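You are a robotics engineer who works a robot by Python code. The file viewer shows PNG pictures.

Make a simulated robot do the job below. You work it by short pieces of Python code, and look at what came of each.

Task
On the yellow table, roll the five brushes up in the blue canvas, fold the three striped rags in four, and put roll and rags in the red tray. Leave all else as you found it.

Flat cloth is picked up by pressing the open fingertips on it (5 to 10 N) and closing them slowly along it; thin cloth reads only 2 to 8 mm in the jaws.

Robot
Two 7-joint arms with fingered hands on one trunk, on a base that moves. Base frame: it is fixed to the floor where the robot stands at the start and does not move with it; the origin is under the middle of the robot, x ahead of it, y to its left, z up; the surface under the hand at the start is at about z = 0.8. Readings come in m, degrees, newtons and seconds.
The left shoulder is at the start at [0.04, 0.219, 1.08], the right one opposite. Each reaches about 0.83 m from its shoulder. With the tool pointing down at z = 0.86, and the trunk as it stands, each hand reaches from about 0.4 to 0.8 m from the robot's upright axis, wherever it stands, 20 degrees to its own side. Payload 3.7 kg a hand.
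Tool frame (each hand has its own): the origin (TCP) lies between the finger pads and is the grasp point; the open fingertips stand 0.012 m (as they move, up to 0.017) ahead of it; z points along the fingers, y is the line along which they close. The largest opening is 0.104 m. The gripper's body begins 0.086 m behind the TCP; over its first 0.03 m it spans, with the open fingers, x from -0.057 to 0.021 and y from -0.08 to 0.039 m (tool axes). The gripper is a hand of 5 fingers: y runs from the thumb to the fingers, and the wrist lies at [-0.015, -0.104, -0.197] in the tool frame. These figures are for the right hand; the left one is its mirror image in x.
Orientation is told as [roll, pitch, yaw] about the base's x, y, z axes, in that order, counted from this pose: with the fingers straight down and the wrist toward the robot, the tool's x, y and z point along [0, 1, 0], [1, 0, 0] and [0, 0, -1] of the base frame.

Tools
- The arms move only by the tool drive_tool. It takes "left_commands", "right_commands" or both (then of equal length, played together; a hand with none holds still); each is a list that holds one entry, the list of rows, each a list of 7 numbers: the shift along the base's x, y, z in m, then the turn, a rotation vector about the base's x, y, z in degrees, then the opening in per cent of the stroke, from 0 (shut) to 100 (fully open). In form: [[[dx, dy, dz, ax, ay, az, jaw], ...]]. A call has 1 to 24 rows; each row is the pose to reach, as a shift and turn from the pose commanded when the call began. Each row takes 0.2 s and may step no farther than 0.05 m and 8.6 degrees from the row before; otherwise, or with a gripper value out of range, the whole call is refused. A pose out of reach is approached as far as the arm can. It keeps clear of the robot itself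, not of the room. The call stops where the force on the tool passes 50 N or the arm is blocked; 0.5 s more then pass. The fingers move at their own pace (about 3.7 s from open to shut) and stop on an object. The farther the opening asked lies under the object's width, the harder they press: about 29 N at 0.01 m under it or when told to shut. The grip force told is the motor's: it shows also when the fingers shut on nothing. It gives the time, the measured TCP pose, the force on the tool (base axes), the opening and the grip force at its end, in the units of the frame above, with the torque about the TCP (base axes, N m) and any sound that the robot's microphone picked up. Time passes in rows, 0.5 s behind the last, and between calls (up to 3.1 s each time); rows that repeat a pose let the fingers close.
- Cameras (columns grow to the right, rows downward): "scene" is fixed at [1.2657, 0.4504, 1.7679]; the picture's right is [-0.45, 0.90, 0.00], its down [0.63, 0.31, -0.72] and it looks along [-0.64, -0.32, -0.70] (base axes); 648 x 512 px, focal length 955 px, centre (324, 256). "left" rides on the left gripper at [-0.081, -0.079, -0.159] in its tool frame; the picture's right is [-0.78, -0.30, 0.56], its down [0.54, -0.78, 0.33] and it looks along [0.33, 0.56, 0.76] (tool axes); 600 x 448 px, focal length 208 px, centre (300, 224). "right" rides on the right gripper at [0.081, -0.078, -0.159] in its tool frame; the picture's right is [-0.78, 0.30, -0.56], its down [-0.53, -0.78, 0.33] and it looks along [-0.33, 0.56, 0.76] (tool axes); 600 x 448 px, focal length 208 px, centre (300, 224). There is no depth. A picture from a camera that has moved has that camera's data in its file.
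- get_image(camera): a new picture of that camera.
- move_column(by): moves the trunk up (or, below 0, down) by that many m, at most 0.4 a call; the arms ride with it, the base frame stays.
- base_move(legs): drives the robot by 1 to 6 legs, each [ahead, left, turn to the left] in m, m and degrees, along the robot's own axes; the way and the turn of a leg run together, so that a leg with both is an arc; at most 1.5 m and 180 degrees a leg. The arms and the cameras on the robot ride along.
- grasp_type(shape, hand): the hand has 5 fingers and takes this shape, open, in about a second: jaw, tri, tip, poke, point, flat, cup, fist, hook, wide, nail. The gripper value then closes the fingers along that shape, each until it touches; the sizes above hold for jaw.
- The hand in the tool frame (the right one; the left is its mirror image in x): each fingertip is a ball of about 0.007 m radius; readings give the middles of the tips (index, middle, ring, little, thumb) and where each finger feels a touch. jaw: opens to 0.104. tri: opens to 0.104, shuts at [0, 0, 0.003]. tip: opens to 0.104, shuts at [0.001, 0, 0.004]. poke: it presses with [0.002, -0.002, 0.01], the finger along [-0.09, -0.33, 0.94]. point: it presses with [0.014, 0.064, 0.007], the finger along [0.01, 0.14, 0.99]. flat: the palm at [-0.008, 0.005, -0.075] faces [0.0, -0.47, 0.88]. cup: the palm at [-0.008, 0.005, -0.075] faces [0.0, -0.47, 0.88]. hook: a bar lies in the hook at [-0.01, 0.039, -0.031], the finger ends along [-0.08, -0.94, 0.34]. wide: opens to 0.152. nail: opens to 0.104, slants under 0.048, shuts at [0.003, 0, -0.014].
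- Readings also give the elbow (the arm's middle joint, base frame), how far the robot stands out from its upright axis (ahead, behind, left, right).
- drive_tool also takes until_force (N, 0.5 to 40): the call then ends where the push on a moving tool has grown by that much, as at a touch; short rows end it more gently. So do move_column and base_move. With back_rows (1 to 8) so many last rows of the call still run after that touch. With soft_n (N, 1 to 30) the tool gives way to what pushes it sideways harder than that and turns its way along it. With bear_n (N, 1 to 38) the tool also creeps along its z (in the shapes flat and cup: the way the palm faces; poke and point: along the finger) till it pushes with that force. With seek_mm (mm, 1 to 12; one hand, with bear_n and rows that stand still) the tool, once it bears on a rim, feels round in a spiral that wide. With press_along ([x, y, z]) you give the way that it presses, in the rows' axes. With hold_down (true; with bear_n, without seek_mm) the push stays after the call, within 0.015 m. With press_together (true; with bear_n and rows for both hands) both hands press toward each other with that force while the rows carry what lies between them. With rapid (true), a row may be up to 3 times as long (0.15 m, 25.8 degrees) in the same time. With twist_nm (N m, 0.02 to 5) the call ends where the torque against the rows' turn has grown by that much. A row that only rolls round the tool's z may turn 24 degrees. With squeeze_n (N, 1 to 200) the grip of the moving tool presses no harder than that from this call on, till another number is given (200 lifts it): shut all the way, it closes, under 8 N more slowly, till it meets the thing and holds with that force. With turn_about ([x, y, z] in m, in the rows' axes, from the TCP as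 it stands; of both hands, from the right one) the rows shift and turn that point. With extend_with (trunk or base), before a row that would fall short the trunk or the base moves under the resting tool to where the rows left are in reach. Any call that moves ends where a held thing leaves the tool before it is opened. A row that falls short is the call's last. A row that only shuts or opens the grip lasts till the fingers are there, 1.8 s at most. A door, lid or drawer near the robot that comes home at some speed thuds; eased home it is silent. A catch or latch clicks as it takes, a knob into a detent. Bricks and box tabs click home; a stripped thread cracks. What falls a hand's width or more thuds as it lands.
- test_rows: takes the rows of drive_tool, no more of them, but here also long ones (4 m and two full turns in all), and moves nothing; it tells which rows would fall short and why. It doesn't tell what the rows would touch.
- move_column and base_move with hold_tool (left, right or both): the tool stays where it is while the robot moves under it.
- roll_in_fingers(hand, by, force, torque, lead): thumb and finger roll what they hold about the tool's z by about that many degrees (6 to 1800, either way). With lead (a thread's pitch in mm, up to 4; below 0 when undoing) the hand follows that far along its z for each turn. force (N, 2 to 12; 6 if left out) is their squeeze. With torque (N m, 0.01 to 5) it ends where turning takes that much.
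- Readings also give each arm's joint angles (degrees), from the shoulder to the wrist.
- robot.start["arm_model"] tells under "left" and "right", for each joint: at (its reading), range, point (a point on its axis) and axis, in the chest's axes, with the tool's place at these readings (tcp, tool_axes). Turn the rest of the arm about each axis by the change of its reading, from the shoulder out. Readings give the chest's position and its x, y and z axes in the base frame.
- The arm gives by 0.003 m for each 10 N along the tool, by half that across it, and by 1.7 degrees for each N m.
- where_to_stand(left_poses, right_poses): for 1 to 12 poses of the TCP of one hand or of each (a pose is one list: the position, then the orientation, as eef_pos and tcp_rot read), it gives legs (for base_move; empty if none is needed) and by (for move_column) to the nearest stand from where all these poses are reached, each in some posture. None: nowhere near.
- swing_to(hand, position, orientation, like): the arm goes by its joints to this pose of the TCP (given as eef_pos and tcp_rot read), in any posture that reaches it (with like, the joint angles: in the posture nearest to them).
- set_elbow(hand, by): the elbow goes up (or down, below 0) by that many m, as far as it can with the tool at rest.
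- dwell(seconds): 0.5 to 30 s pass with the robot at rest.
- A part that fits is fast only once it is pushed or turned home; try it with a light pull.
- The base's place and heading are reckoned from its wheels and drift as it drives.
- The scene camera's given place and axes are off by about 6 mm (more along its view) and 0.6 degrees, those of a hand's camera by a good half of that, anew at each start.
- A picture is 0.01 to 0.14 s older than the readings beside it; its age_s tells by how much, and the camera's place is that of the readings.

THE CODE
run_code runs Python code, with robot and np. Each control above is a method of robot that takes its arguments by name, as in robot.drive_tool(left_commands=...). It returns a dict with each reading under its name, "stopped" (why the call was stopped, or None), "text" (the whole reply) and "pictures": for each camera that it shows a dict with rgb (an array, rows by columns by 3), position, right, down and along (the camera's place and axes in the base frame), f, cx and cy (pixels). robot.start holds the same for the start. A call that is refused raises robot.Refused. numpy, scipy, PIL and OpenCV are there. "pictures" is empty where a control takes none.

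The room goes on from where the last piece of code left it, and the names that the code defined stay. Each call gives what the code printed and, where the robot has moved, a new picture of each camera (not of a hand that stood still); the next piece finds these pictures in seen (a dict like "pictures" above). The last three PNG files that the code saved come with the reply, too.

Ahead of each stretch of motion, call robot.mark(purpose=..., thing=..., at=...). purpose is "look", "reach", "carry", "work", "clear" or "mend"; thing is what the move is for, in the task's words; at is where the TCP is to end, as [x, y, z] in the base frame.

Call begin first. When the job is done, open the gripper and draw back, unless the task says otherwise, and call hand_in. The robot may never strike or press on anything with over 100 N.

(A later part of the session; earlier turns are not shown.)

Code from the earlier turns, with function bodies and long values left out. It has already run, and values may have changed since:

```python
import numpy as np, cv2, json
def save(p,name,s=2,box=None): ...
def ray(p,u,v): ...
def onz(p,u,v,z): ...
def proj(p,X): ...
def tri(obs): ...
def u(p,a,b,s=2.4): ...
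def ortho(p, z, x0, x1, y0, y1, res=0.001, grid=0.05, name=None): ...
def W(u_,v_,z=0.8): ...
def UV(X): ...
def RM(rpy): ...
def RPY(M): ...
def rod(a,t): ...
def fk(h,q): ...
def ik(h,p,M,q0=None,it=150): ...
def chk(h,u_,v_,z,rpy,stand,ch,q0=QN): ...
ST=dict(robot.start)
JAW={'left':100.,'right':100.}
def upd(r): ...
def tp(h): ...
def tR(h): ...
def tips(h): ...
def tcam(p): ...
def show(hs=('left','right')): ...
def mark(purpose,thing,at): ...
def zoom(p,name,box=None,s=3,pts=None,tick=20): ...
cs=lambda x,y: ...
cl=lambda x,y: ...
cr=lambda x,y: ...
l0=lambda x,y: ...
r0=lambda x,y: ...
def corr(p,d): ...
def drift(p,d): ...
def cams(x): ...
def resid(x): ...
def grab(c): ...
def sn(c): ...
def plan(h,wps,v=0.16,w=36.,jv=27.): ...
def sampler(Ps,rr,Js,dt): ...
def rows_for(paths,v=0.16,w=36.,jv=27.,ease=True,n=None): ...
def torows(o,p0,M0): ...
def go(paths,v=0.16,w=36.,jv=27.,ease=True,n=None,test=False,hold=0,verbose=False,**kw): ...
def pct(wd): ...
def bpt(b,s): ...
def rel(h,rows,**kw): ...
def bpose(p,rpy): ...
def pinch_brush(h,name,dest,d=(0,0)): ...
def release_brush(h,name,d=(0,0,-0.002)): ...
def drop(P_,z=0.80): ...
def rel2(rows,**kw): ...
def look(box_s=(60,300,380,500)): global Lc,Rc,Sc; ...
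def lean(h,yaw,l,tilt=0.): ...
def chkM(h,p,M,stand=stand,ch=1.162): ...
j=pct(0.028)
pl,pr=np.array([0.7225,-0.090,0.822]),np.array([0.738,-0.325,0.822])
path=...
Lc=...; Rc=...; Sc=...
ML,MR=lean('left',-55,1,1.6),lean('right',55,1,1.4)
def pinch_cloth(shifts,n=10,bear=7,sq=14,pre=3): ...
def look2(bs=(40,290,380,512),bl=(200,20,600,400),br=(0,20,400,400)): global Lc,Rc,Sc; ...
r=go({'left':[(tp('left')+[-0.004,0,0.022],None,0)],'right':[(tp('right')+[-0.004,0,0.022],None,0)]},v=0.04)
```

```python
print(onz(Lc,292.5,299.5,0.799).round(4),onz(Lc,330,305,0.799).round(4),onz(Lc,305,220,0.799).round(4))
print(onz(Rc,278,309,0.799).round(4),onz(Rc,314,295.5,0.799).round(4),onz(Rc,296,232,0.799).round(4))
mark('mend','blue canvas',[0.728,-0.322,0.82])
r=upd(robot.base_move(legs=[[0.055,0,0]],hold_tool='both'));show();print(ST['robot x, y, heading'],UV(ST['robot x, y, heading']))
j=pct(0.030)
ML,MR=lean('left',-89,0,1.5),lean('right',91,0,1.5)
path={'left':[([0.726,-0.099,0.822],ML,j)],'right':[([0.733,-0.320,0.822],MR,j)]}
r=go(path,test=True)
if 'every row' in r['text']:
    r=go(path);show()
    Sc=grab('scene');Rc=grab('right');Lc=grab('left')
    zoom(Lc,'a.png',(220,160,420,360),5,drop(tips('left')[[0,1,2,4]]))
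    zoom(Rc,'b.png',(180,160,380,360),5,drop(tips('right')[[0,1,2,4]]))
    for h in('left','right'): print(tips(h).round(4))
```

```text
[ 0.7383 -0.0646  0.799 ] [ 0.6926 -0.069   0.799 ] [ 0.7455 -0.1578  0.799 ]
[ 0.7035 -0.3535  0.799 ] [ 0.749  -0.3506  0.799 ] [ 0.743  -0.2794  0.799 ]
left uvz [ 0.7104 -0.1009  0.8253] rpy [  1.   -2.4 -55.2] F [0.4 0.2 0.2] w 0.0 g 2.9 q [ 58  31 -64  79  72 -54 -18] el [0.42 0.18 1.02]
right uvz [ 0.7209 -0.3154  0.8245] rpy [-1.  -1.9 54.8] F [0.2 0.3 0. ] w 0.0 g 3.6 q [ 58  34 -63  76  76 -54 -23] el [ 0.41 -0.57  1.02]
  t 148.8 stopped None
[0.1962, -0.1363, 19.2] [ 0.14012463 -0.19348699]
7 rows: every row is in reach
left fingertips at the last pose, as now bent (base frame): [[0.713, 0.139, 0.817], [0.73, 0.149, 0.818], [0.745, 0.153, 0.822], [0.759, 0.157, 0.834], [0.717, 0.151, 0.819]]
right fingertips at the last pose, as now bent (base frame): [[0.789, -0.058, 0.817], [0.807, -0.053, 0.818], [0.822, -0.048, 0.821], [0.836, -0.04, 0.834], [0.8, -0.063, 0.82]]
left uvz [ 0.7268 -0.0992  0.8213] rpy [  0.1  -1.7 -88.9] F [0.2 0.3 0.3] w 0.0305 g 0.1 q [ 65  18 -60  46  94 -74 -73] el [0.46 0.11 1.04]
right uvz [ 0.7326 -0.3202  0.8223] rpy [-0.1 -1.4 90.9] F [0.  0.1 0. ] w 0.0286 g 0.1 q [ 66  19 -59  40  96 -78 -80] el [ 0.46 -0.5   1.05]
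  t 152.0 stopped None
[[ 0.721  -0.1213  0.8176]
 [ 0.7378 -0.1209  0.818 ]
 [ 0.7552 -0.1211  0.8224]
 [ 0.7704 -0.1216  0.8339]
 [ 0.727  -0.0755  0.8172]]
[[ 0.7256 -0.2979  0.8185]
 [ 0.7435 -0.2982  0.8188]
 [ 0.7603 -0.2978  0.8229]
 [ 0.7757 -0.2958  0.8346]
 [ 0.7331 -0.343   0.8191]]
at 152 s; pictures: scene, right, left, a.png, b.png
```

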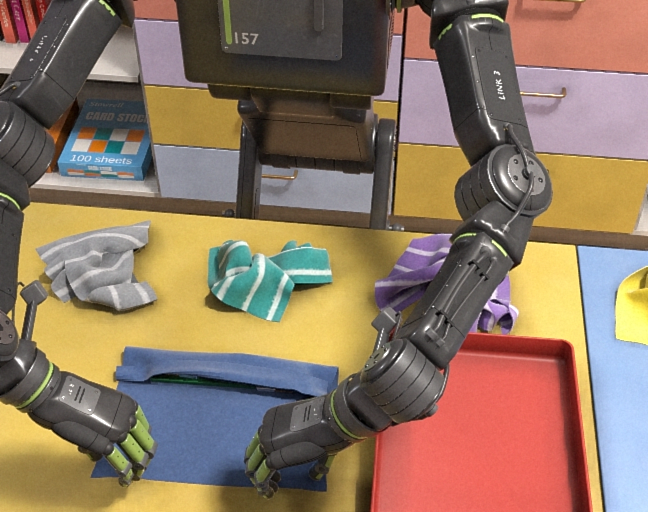

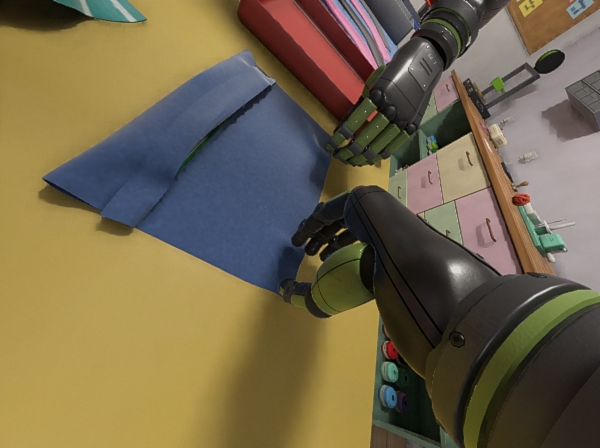

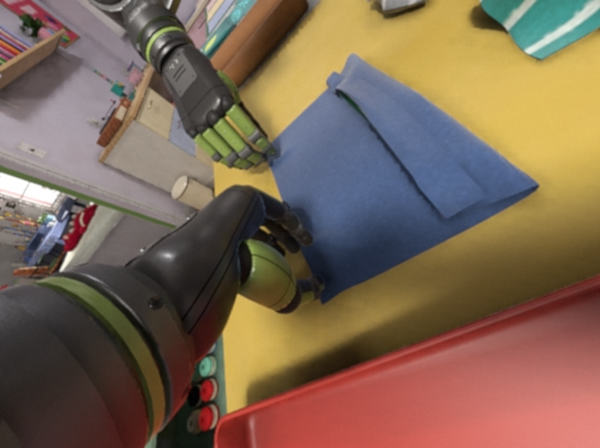

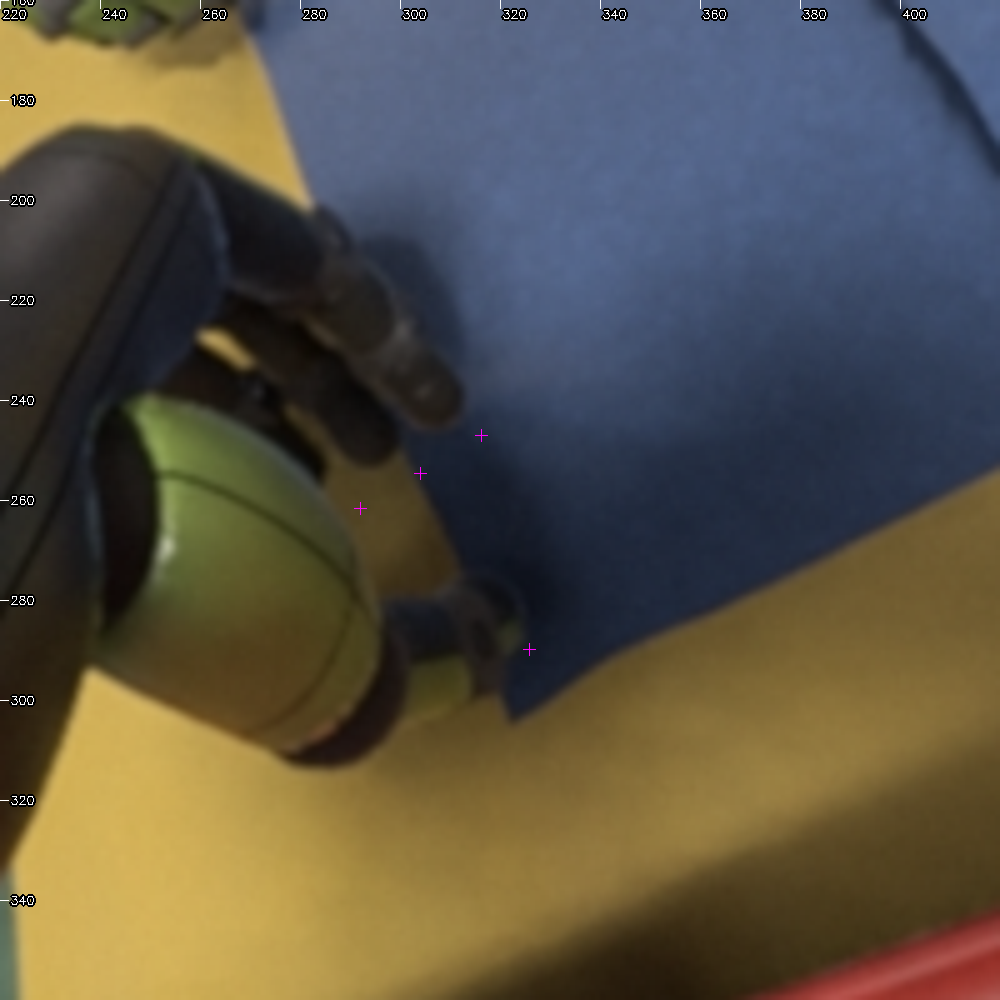

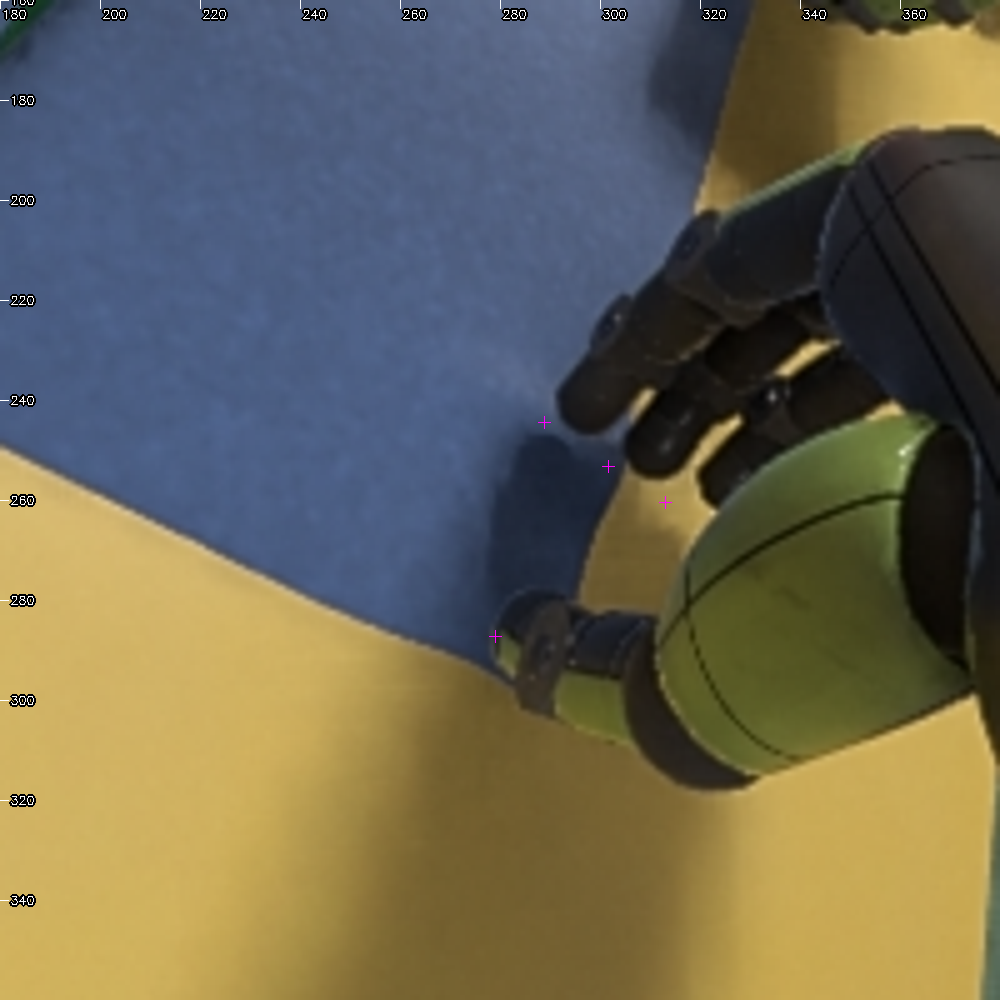

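```python
ML,MR=lean('left',-89,0,1.0),lean('right',91,0,1.5)
r=go({'left':[([0.722,-0.099,0.812],ML,None)],'right':[([0.732,-0.3185,0.8115],MR,None)]},v=0.05)
mark('work','blue canvas',[0.732,-0.305,0.809])
r=pinch_cloth({'left':(0,-0.013),'right':(0,0.013)},n=12,bear=8)
r=upd(robot.dwell(seconds=0.5));show()
for h in('left','right'): print(h,np.array(ST[h+'_fingertips'])[[0,1,4]].tolist())
look2(bl=(220,100,460,340),br=(160,100,400,340))
```

```text
left uvz [ 0.7217 -0.1117  0.8089] rpy [  0.   -1.  -88.9] F [0.3 1.9 8.8] w 0.0067 g 14.0 q [ 64  16 -60  45  93 -72 -72] el [0.46 0.1  1.03]
right uvz [ 0.7323 -0.3048  0.8094] rpy [-0.2 -1.6 90.9] F [-0.4 -1.9 10. ] w 0.0054 g 14.1 q [ 66  16 -58  37  95 -76 -82] el [ 0.46 -0.48  1.04]
  t 156.8 stopped None
left [[-0.0066, 0.007, 0.0031], [0.0113, 0.0073, 0.0025], [-0.0011, -0.0039, 0.0006]]
right [[0.0057, 0.0079, 0.0027], [-0.0112, 0.0068, 0.0018], [0.0009, -0.0041, 0.0009]]
left uvz [ 0.7221 -0.1119  0.809 ] rpy [ -0.   -0.9 -88.9] F [0.4 2.3 8.9] w 0.0062 g 13.8 q [ 64  16 -60  45  93 -72 -72] el [0.46 0.1  1.03]
right uvz [ 0.7325 -0.3047  0.8094] rpy [-0.2 -1.6 90.9] F [-0.2 -2.   9.3] w 0.0046 g 14.3 q [ 66  16 -58  37  95 -76 -81] el [ 0.46 -0.48  1.04]
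  t 157.3 stopped None
left [[-0.0066, 0.007, 0.0031], [0.0113, 0.0073, 0.0025], [-0.0011, -0.0039, 0.0006]]
right [[0.0057, 0.0079, 0.0027], [-0.0105, 0.006, 0.0017], [0.0009, -0.0041, 0.0009]]
at 157 s; pictures: scene, right, left, a.png, b.png, c.png
```

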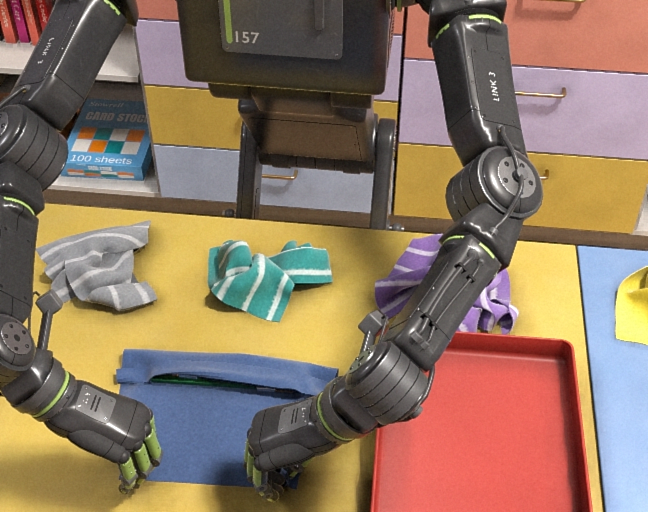

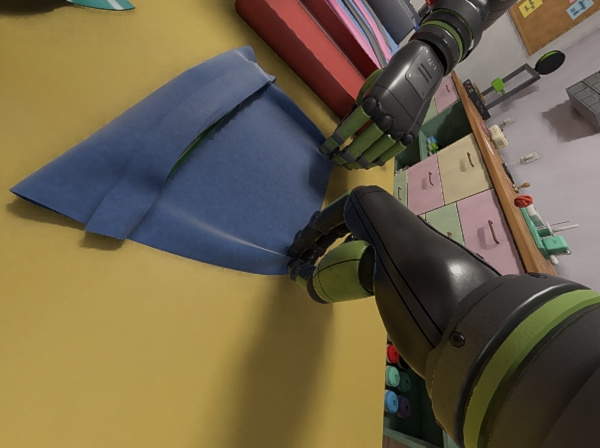

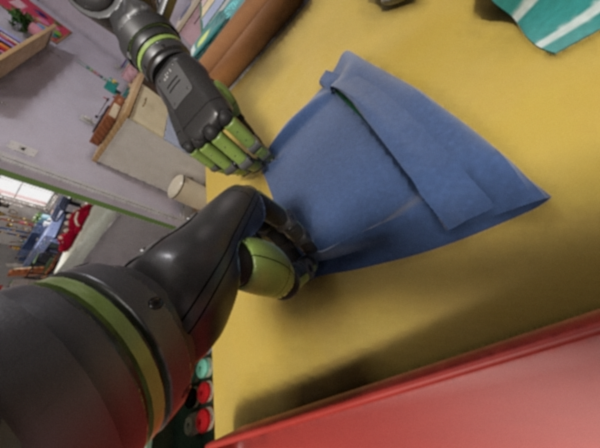

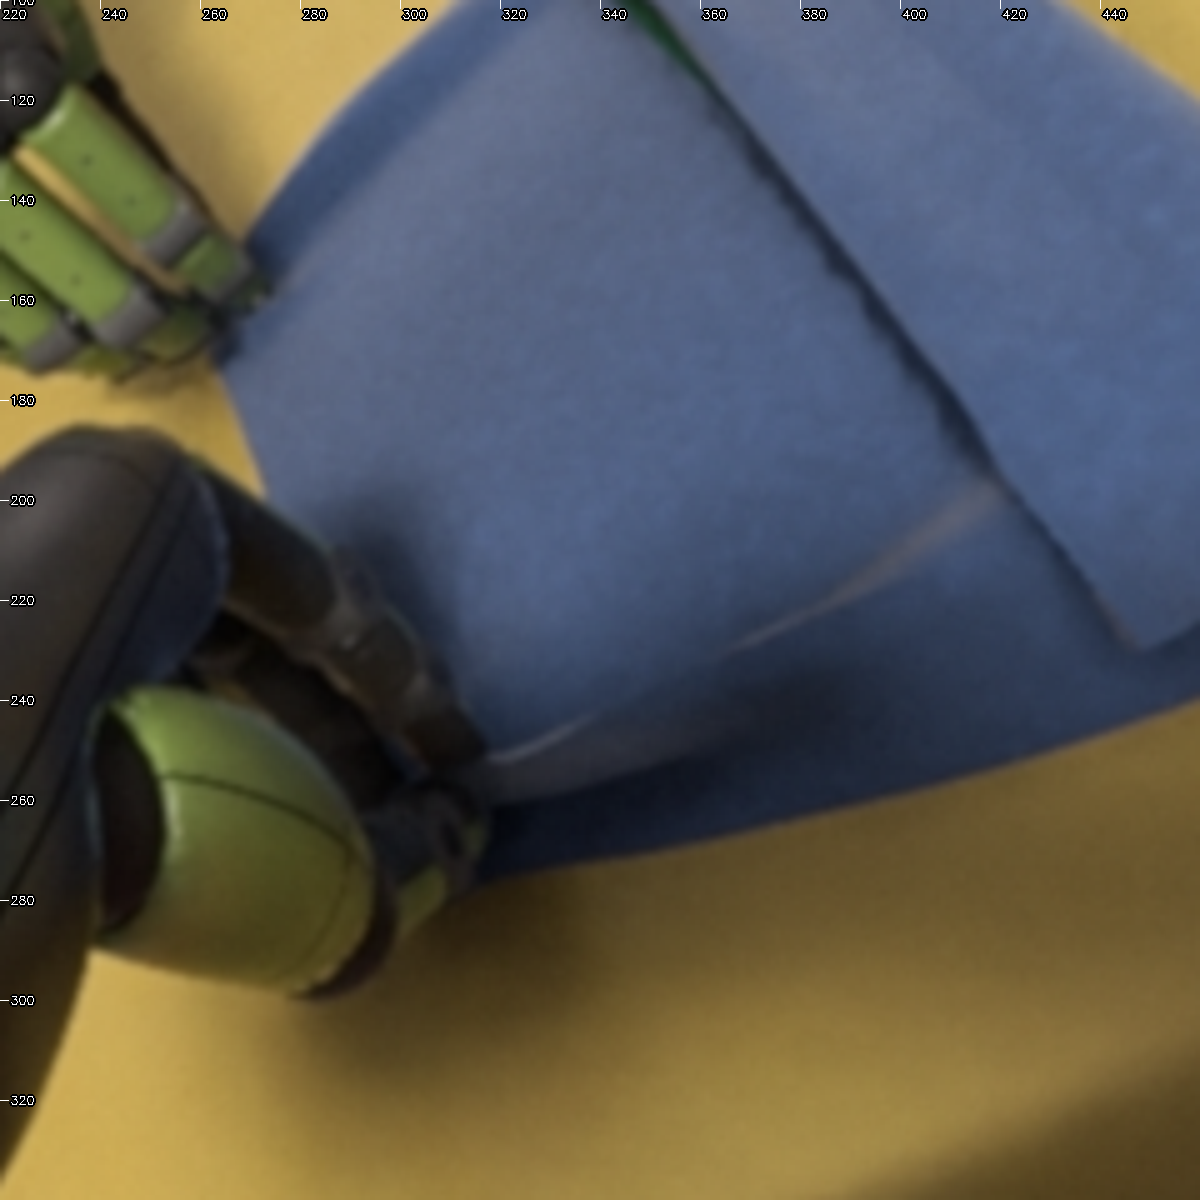

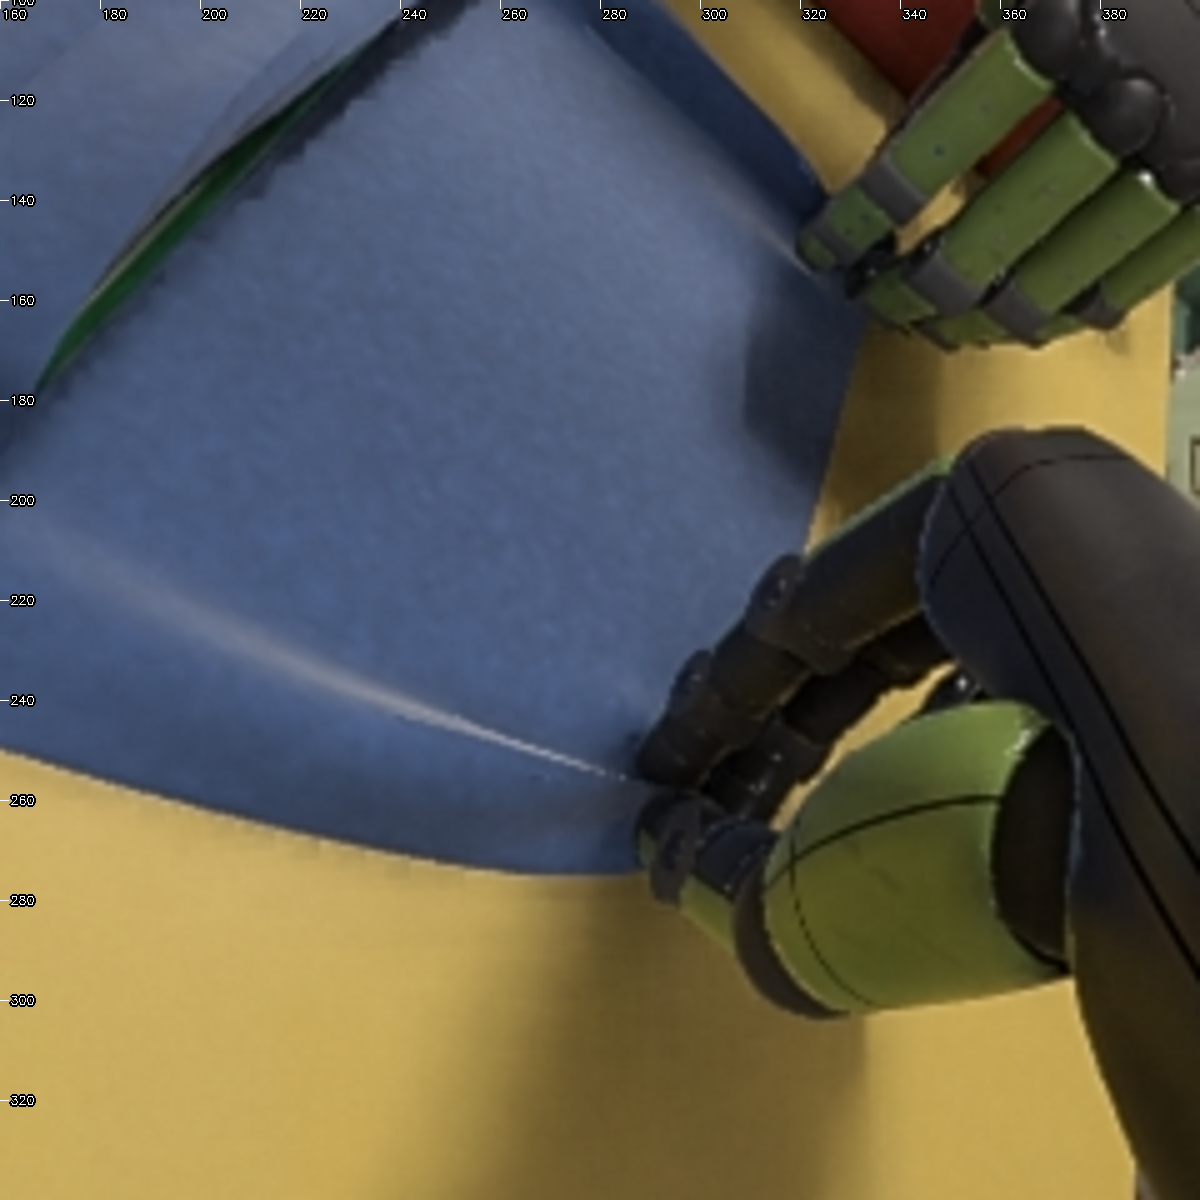

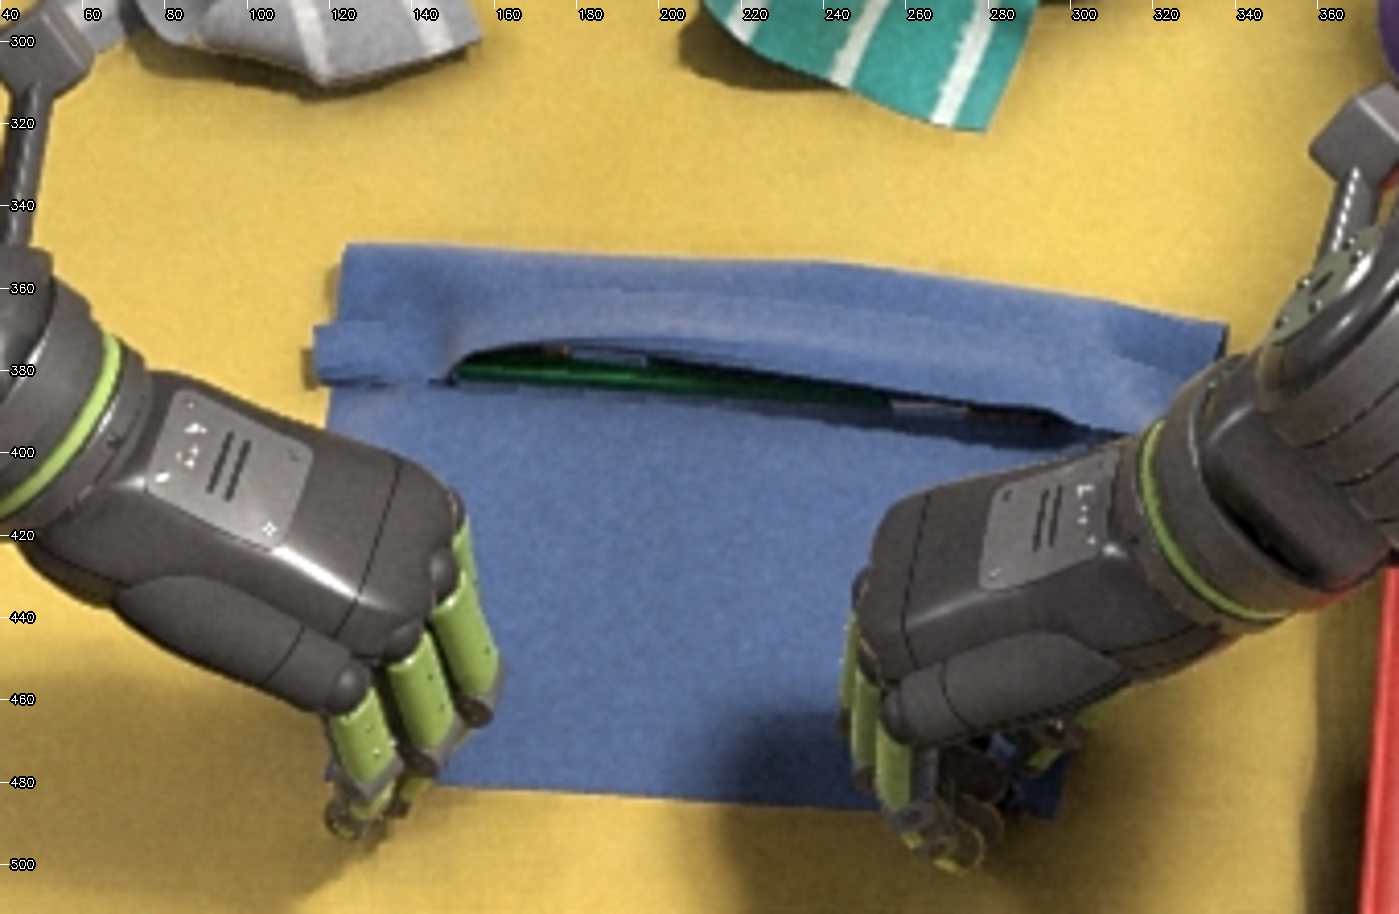

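```python
mark('work','blue canvas',[0.53,-0.305,0.845])
def arcpath(h,pts):
    v_=tp(h)[1];yaw=-89 if h=='left' else 91
    return [([a,v_,z],lean(h,yaw,l,0),0) for a,z,l in pts]
path={'left':arcpath('left',[(0.716,0.832,2),(0.695,0.872,8),(0.655,0.902,16),(0.606,0.913,24),(0.560,0.897,31),(0.534,0.86,35)]),
      'right':arcpath('right',[(0.725,0.833,2),(0.702,0.877,8),(0.657,0.910,16),(0.602,0.922,24),(0.550,0.903,31),(0.521,0.862,35)])}
r=go(path,v=0.08,test=True)
if 'every row' in r['text']:
    r=go(path,v=0.08);show()
    look2(bs=(40,240,400,480),bl=(100,20,500,400),br=(100,20,500,400))
```

```text
20 rows: every row is in reach
left fingertips at the last pose, as now bent (base frame): [[0.54, 0.062, 0.849], [0.552, 0.067, 0.86], [0.563, 0.074, 0.871], [0.568, 0.074, 0.889], [0.538, 0.074, 0.854]]
right fingertips at the last pose, as now bent (base frame): [[0.586, -0.11, 0.85], [0.599, -0.107, 0.86], [0.612, -0.104, 0.872], [0.616, -0.101, 0.89], [0.593, -0.12, 0.855]]
left uvz [ 0.533  -0.1119  0.8552] rpy [ 34.9  -0.3 -89.3] F [ 0.2 -0.2  0.5] w 0.0051 g 14.4 q [ 38  51 -63 131  39 -51 -25] el [0.32 0.26 1.  ]
right uvz [ 0.5206 -0.3051  0.8564] rpy [-34.5   0.5  90.9] F [0.1 0.3 0.2] w 0.0043 g 14.0 q [ 35  58 -60 134  45 -47 -32] el [ 0.29 -0.67  1.02]
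  t 162.4 stopped None
at 163 s; pictures: scene, right, left, a.png, b.png, c.png
```

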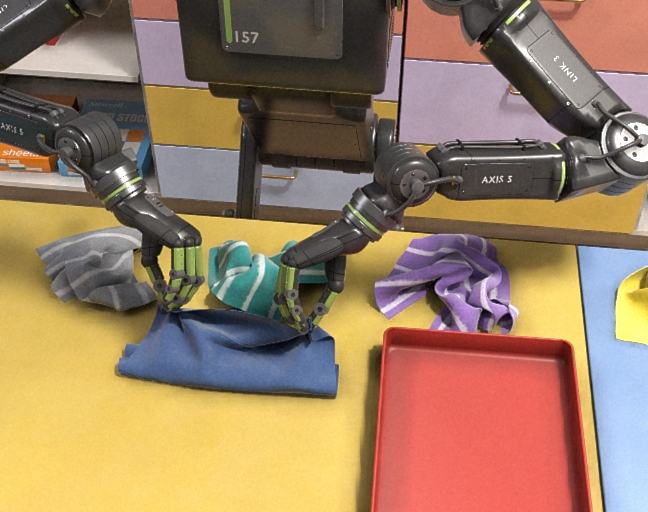

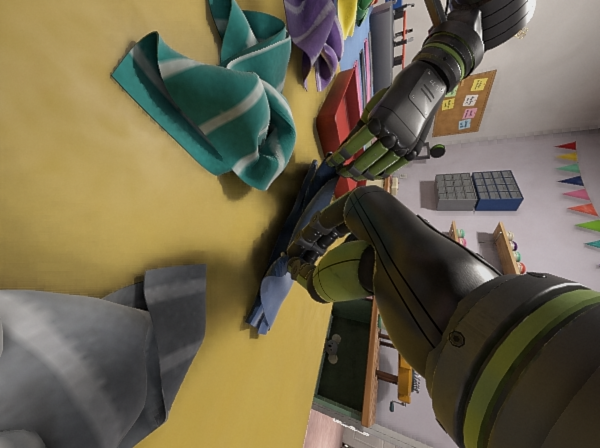

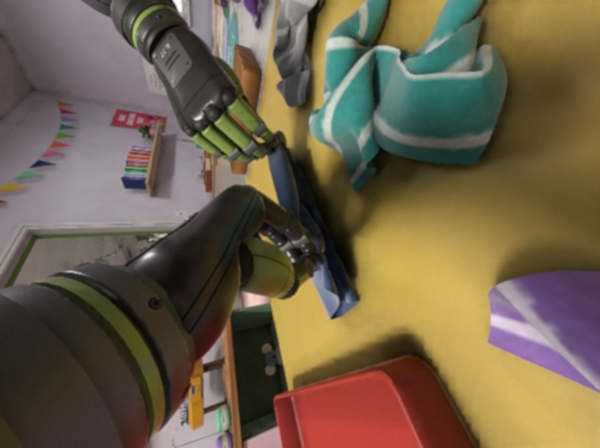

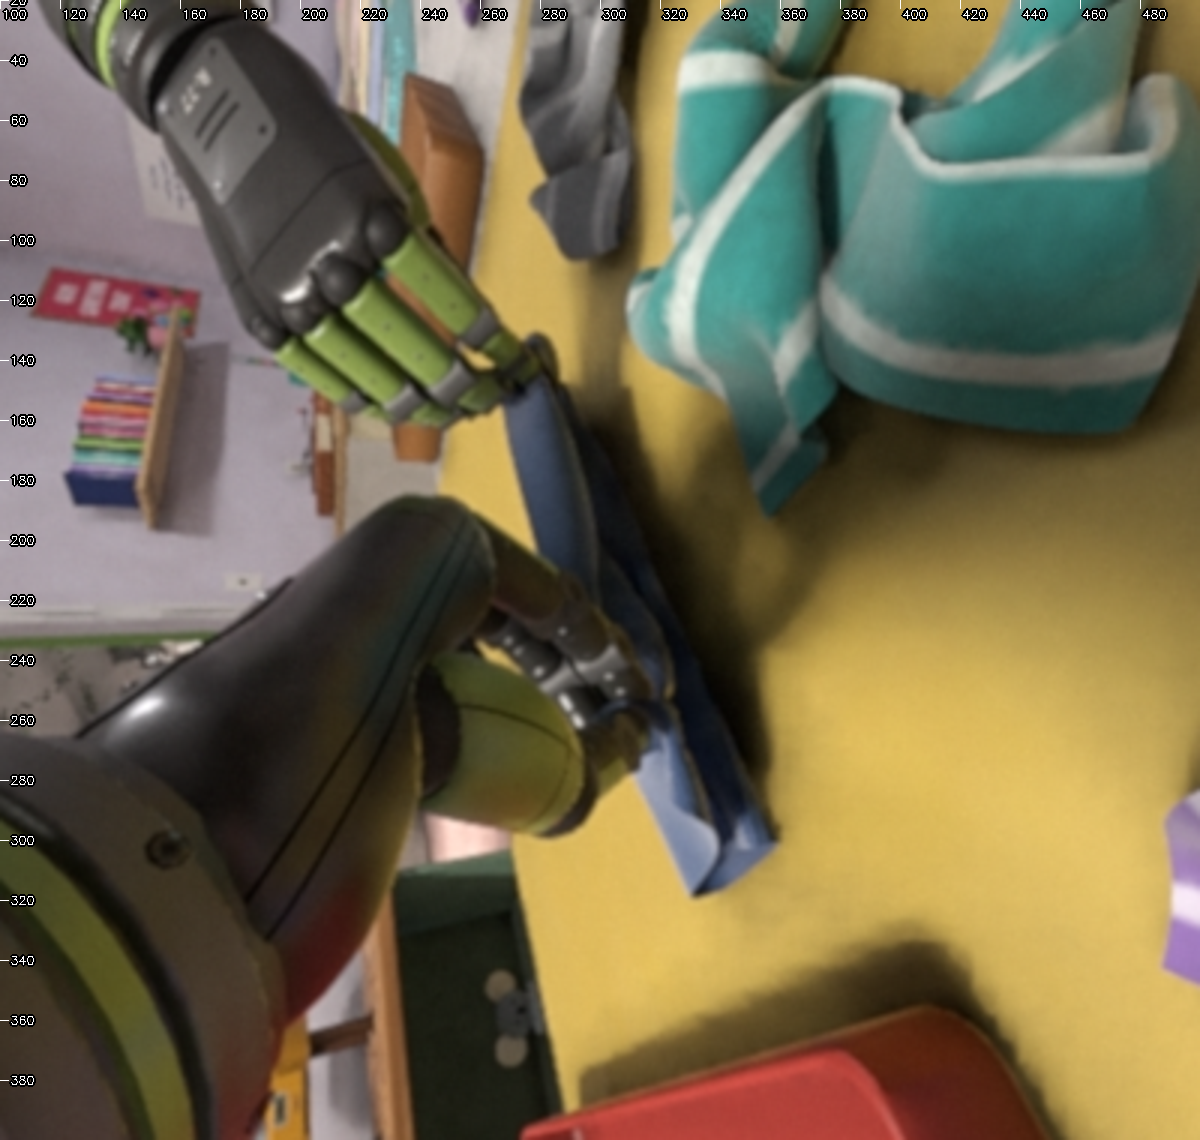

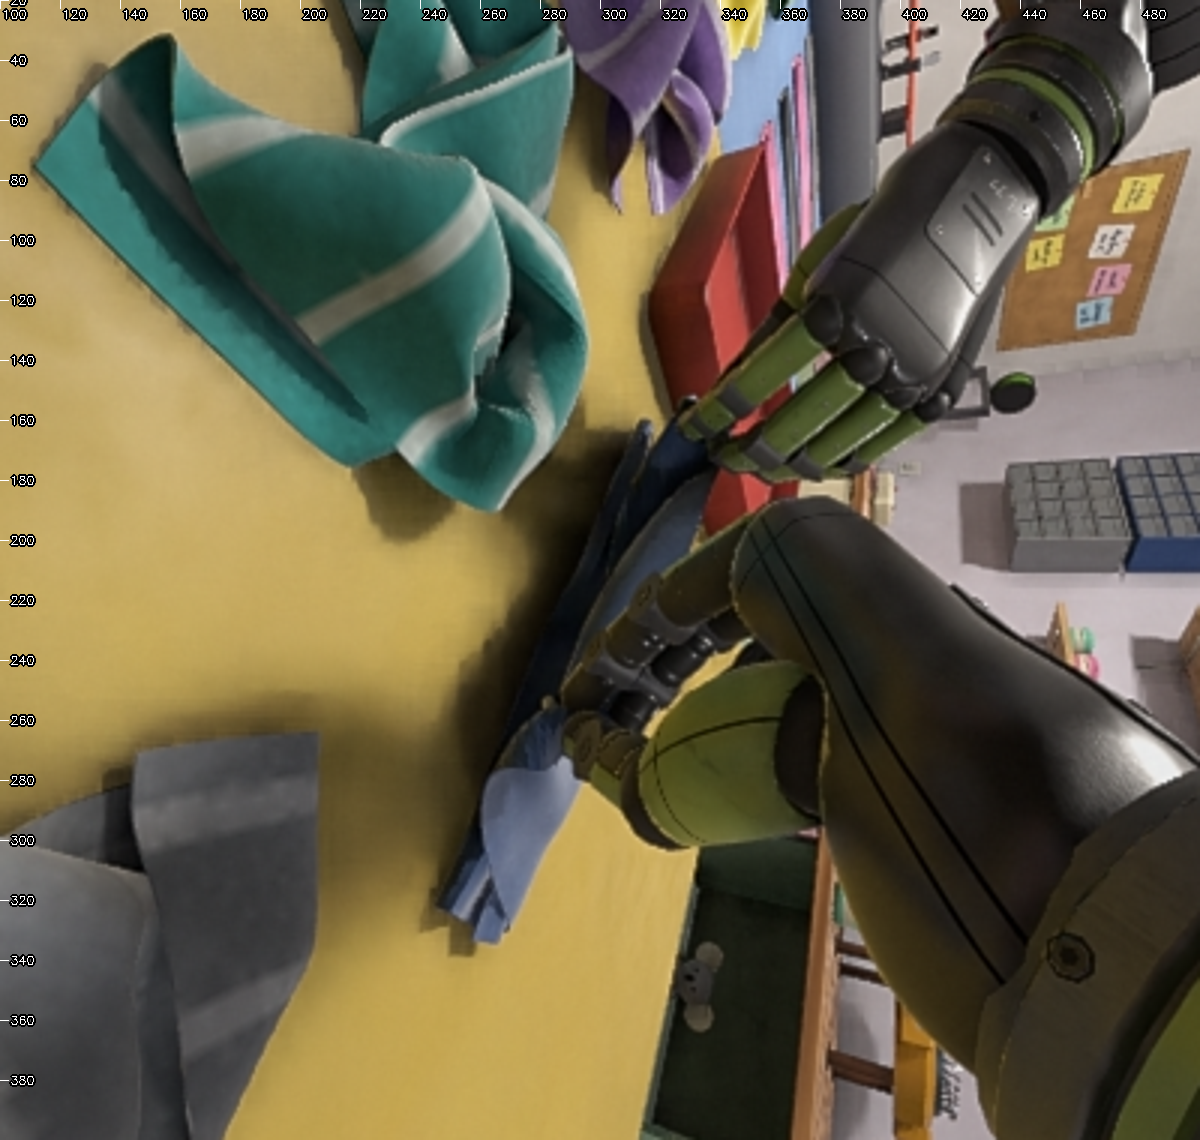

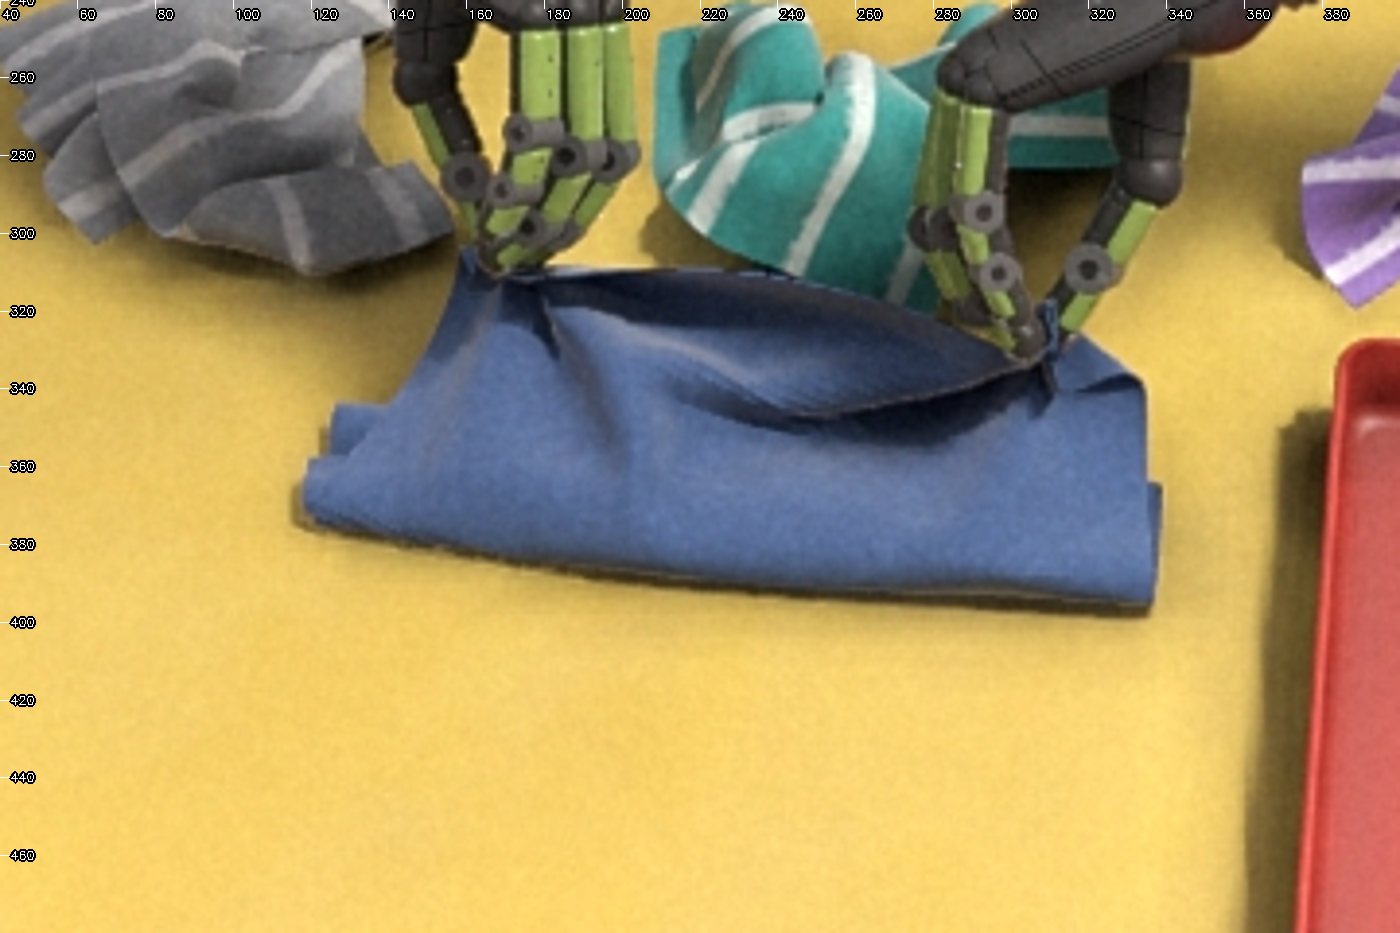

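```python
mark('work','blue canvas',[0.505,-0.314,0.825])
path={'left':[([0.526,-0.105,0.845],lean('left',-89,38),0),([0.518,-0.103,0.826],lean('left',-89,40),0)],
      'right':[([0.513,-0.312,0.846],lean('right',91,38),0),([0.505,-0.314,0.826],lean('right',91,40),0)]}
r=go(path,v=0.04);show()
look2(bs=(80,260,380,440),bl=(200,80,440,360),br=(160,80,400,360))
```

```text
left uvz [ 0.5174 -0.1028  0.8262] rpy [ 39.9  -0.6 -89.1] F [ 0.1 -1.8  0.5] w 0.0051 g 13.9 q [ 29  53 -64 132  25 -44 -24] el [0.28 0.27 0.99]
right uvz [ 0.5044 -0.3135  0.8259] rpy [-40.2   0.6  90.9] F [0.2 2.  0.4] w 0.0043 g 13.5 q [ 24  61 -60 134  29 -39 -29] el [ 0.26 -0.68  1.01]
  t 164.3 stopped None
at 164 s; pictures: scene, right, left, a.png, b.png, c.png
```

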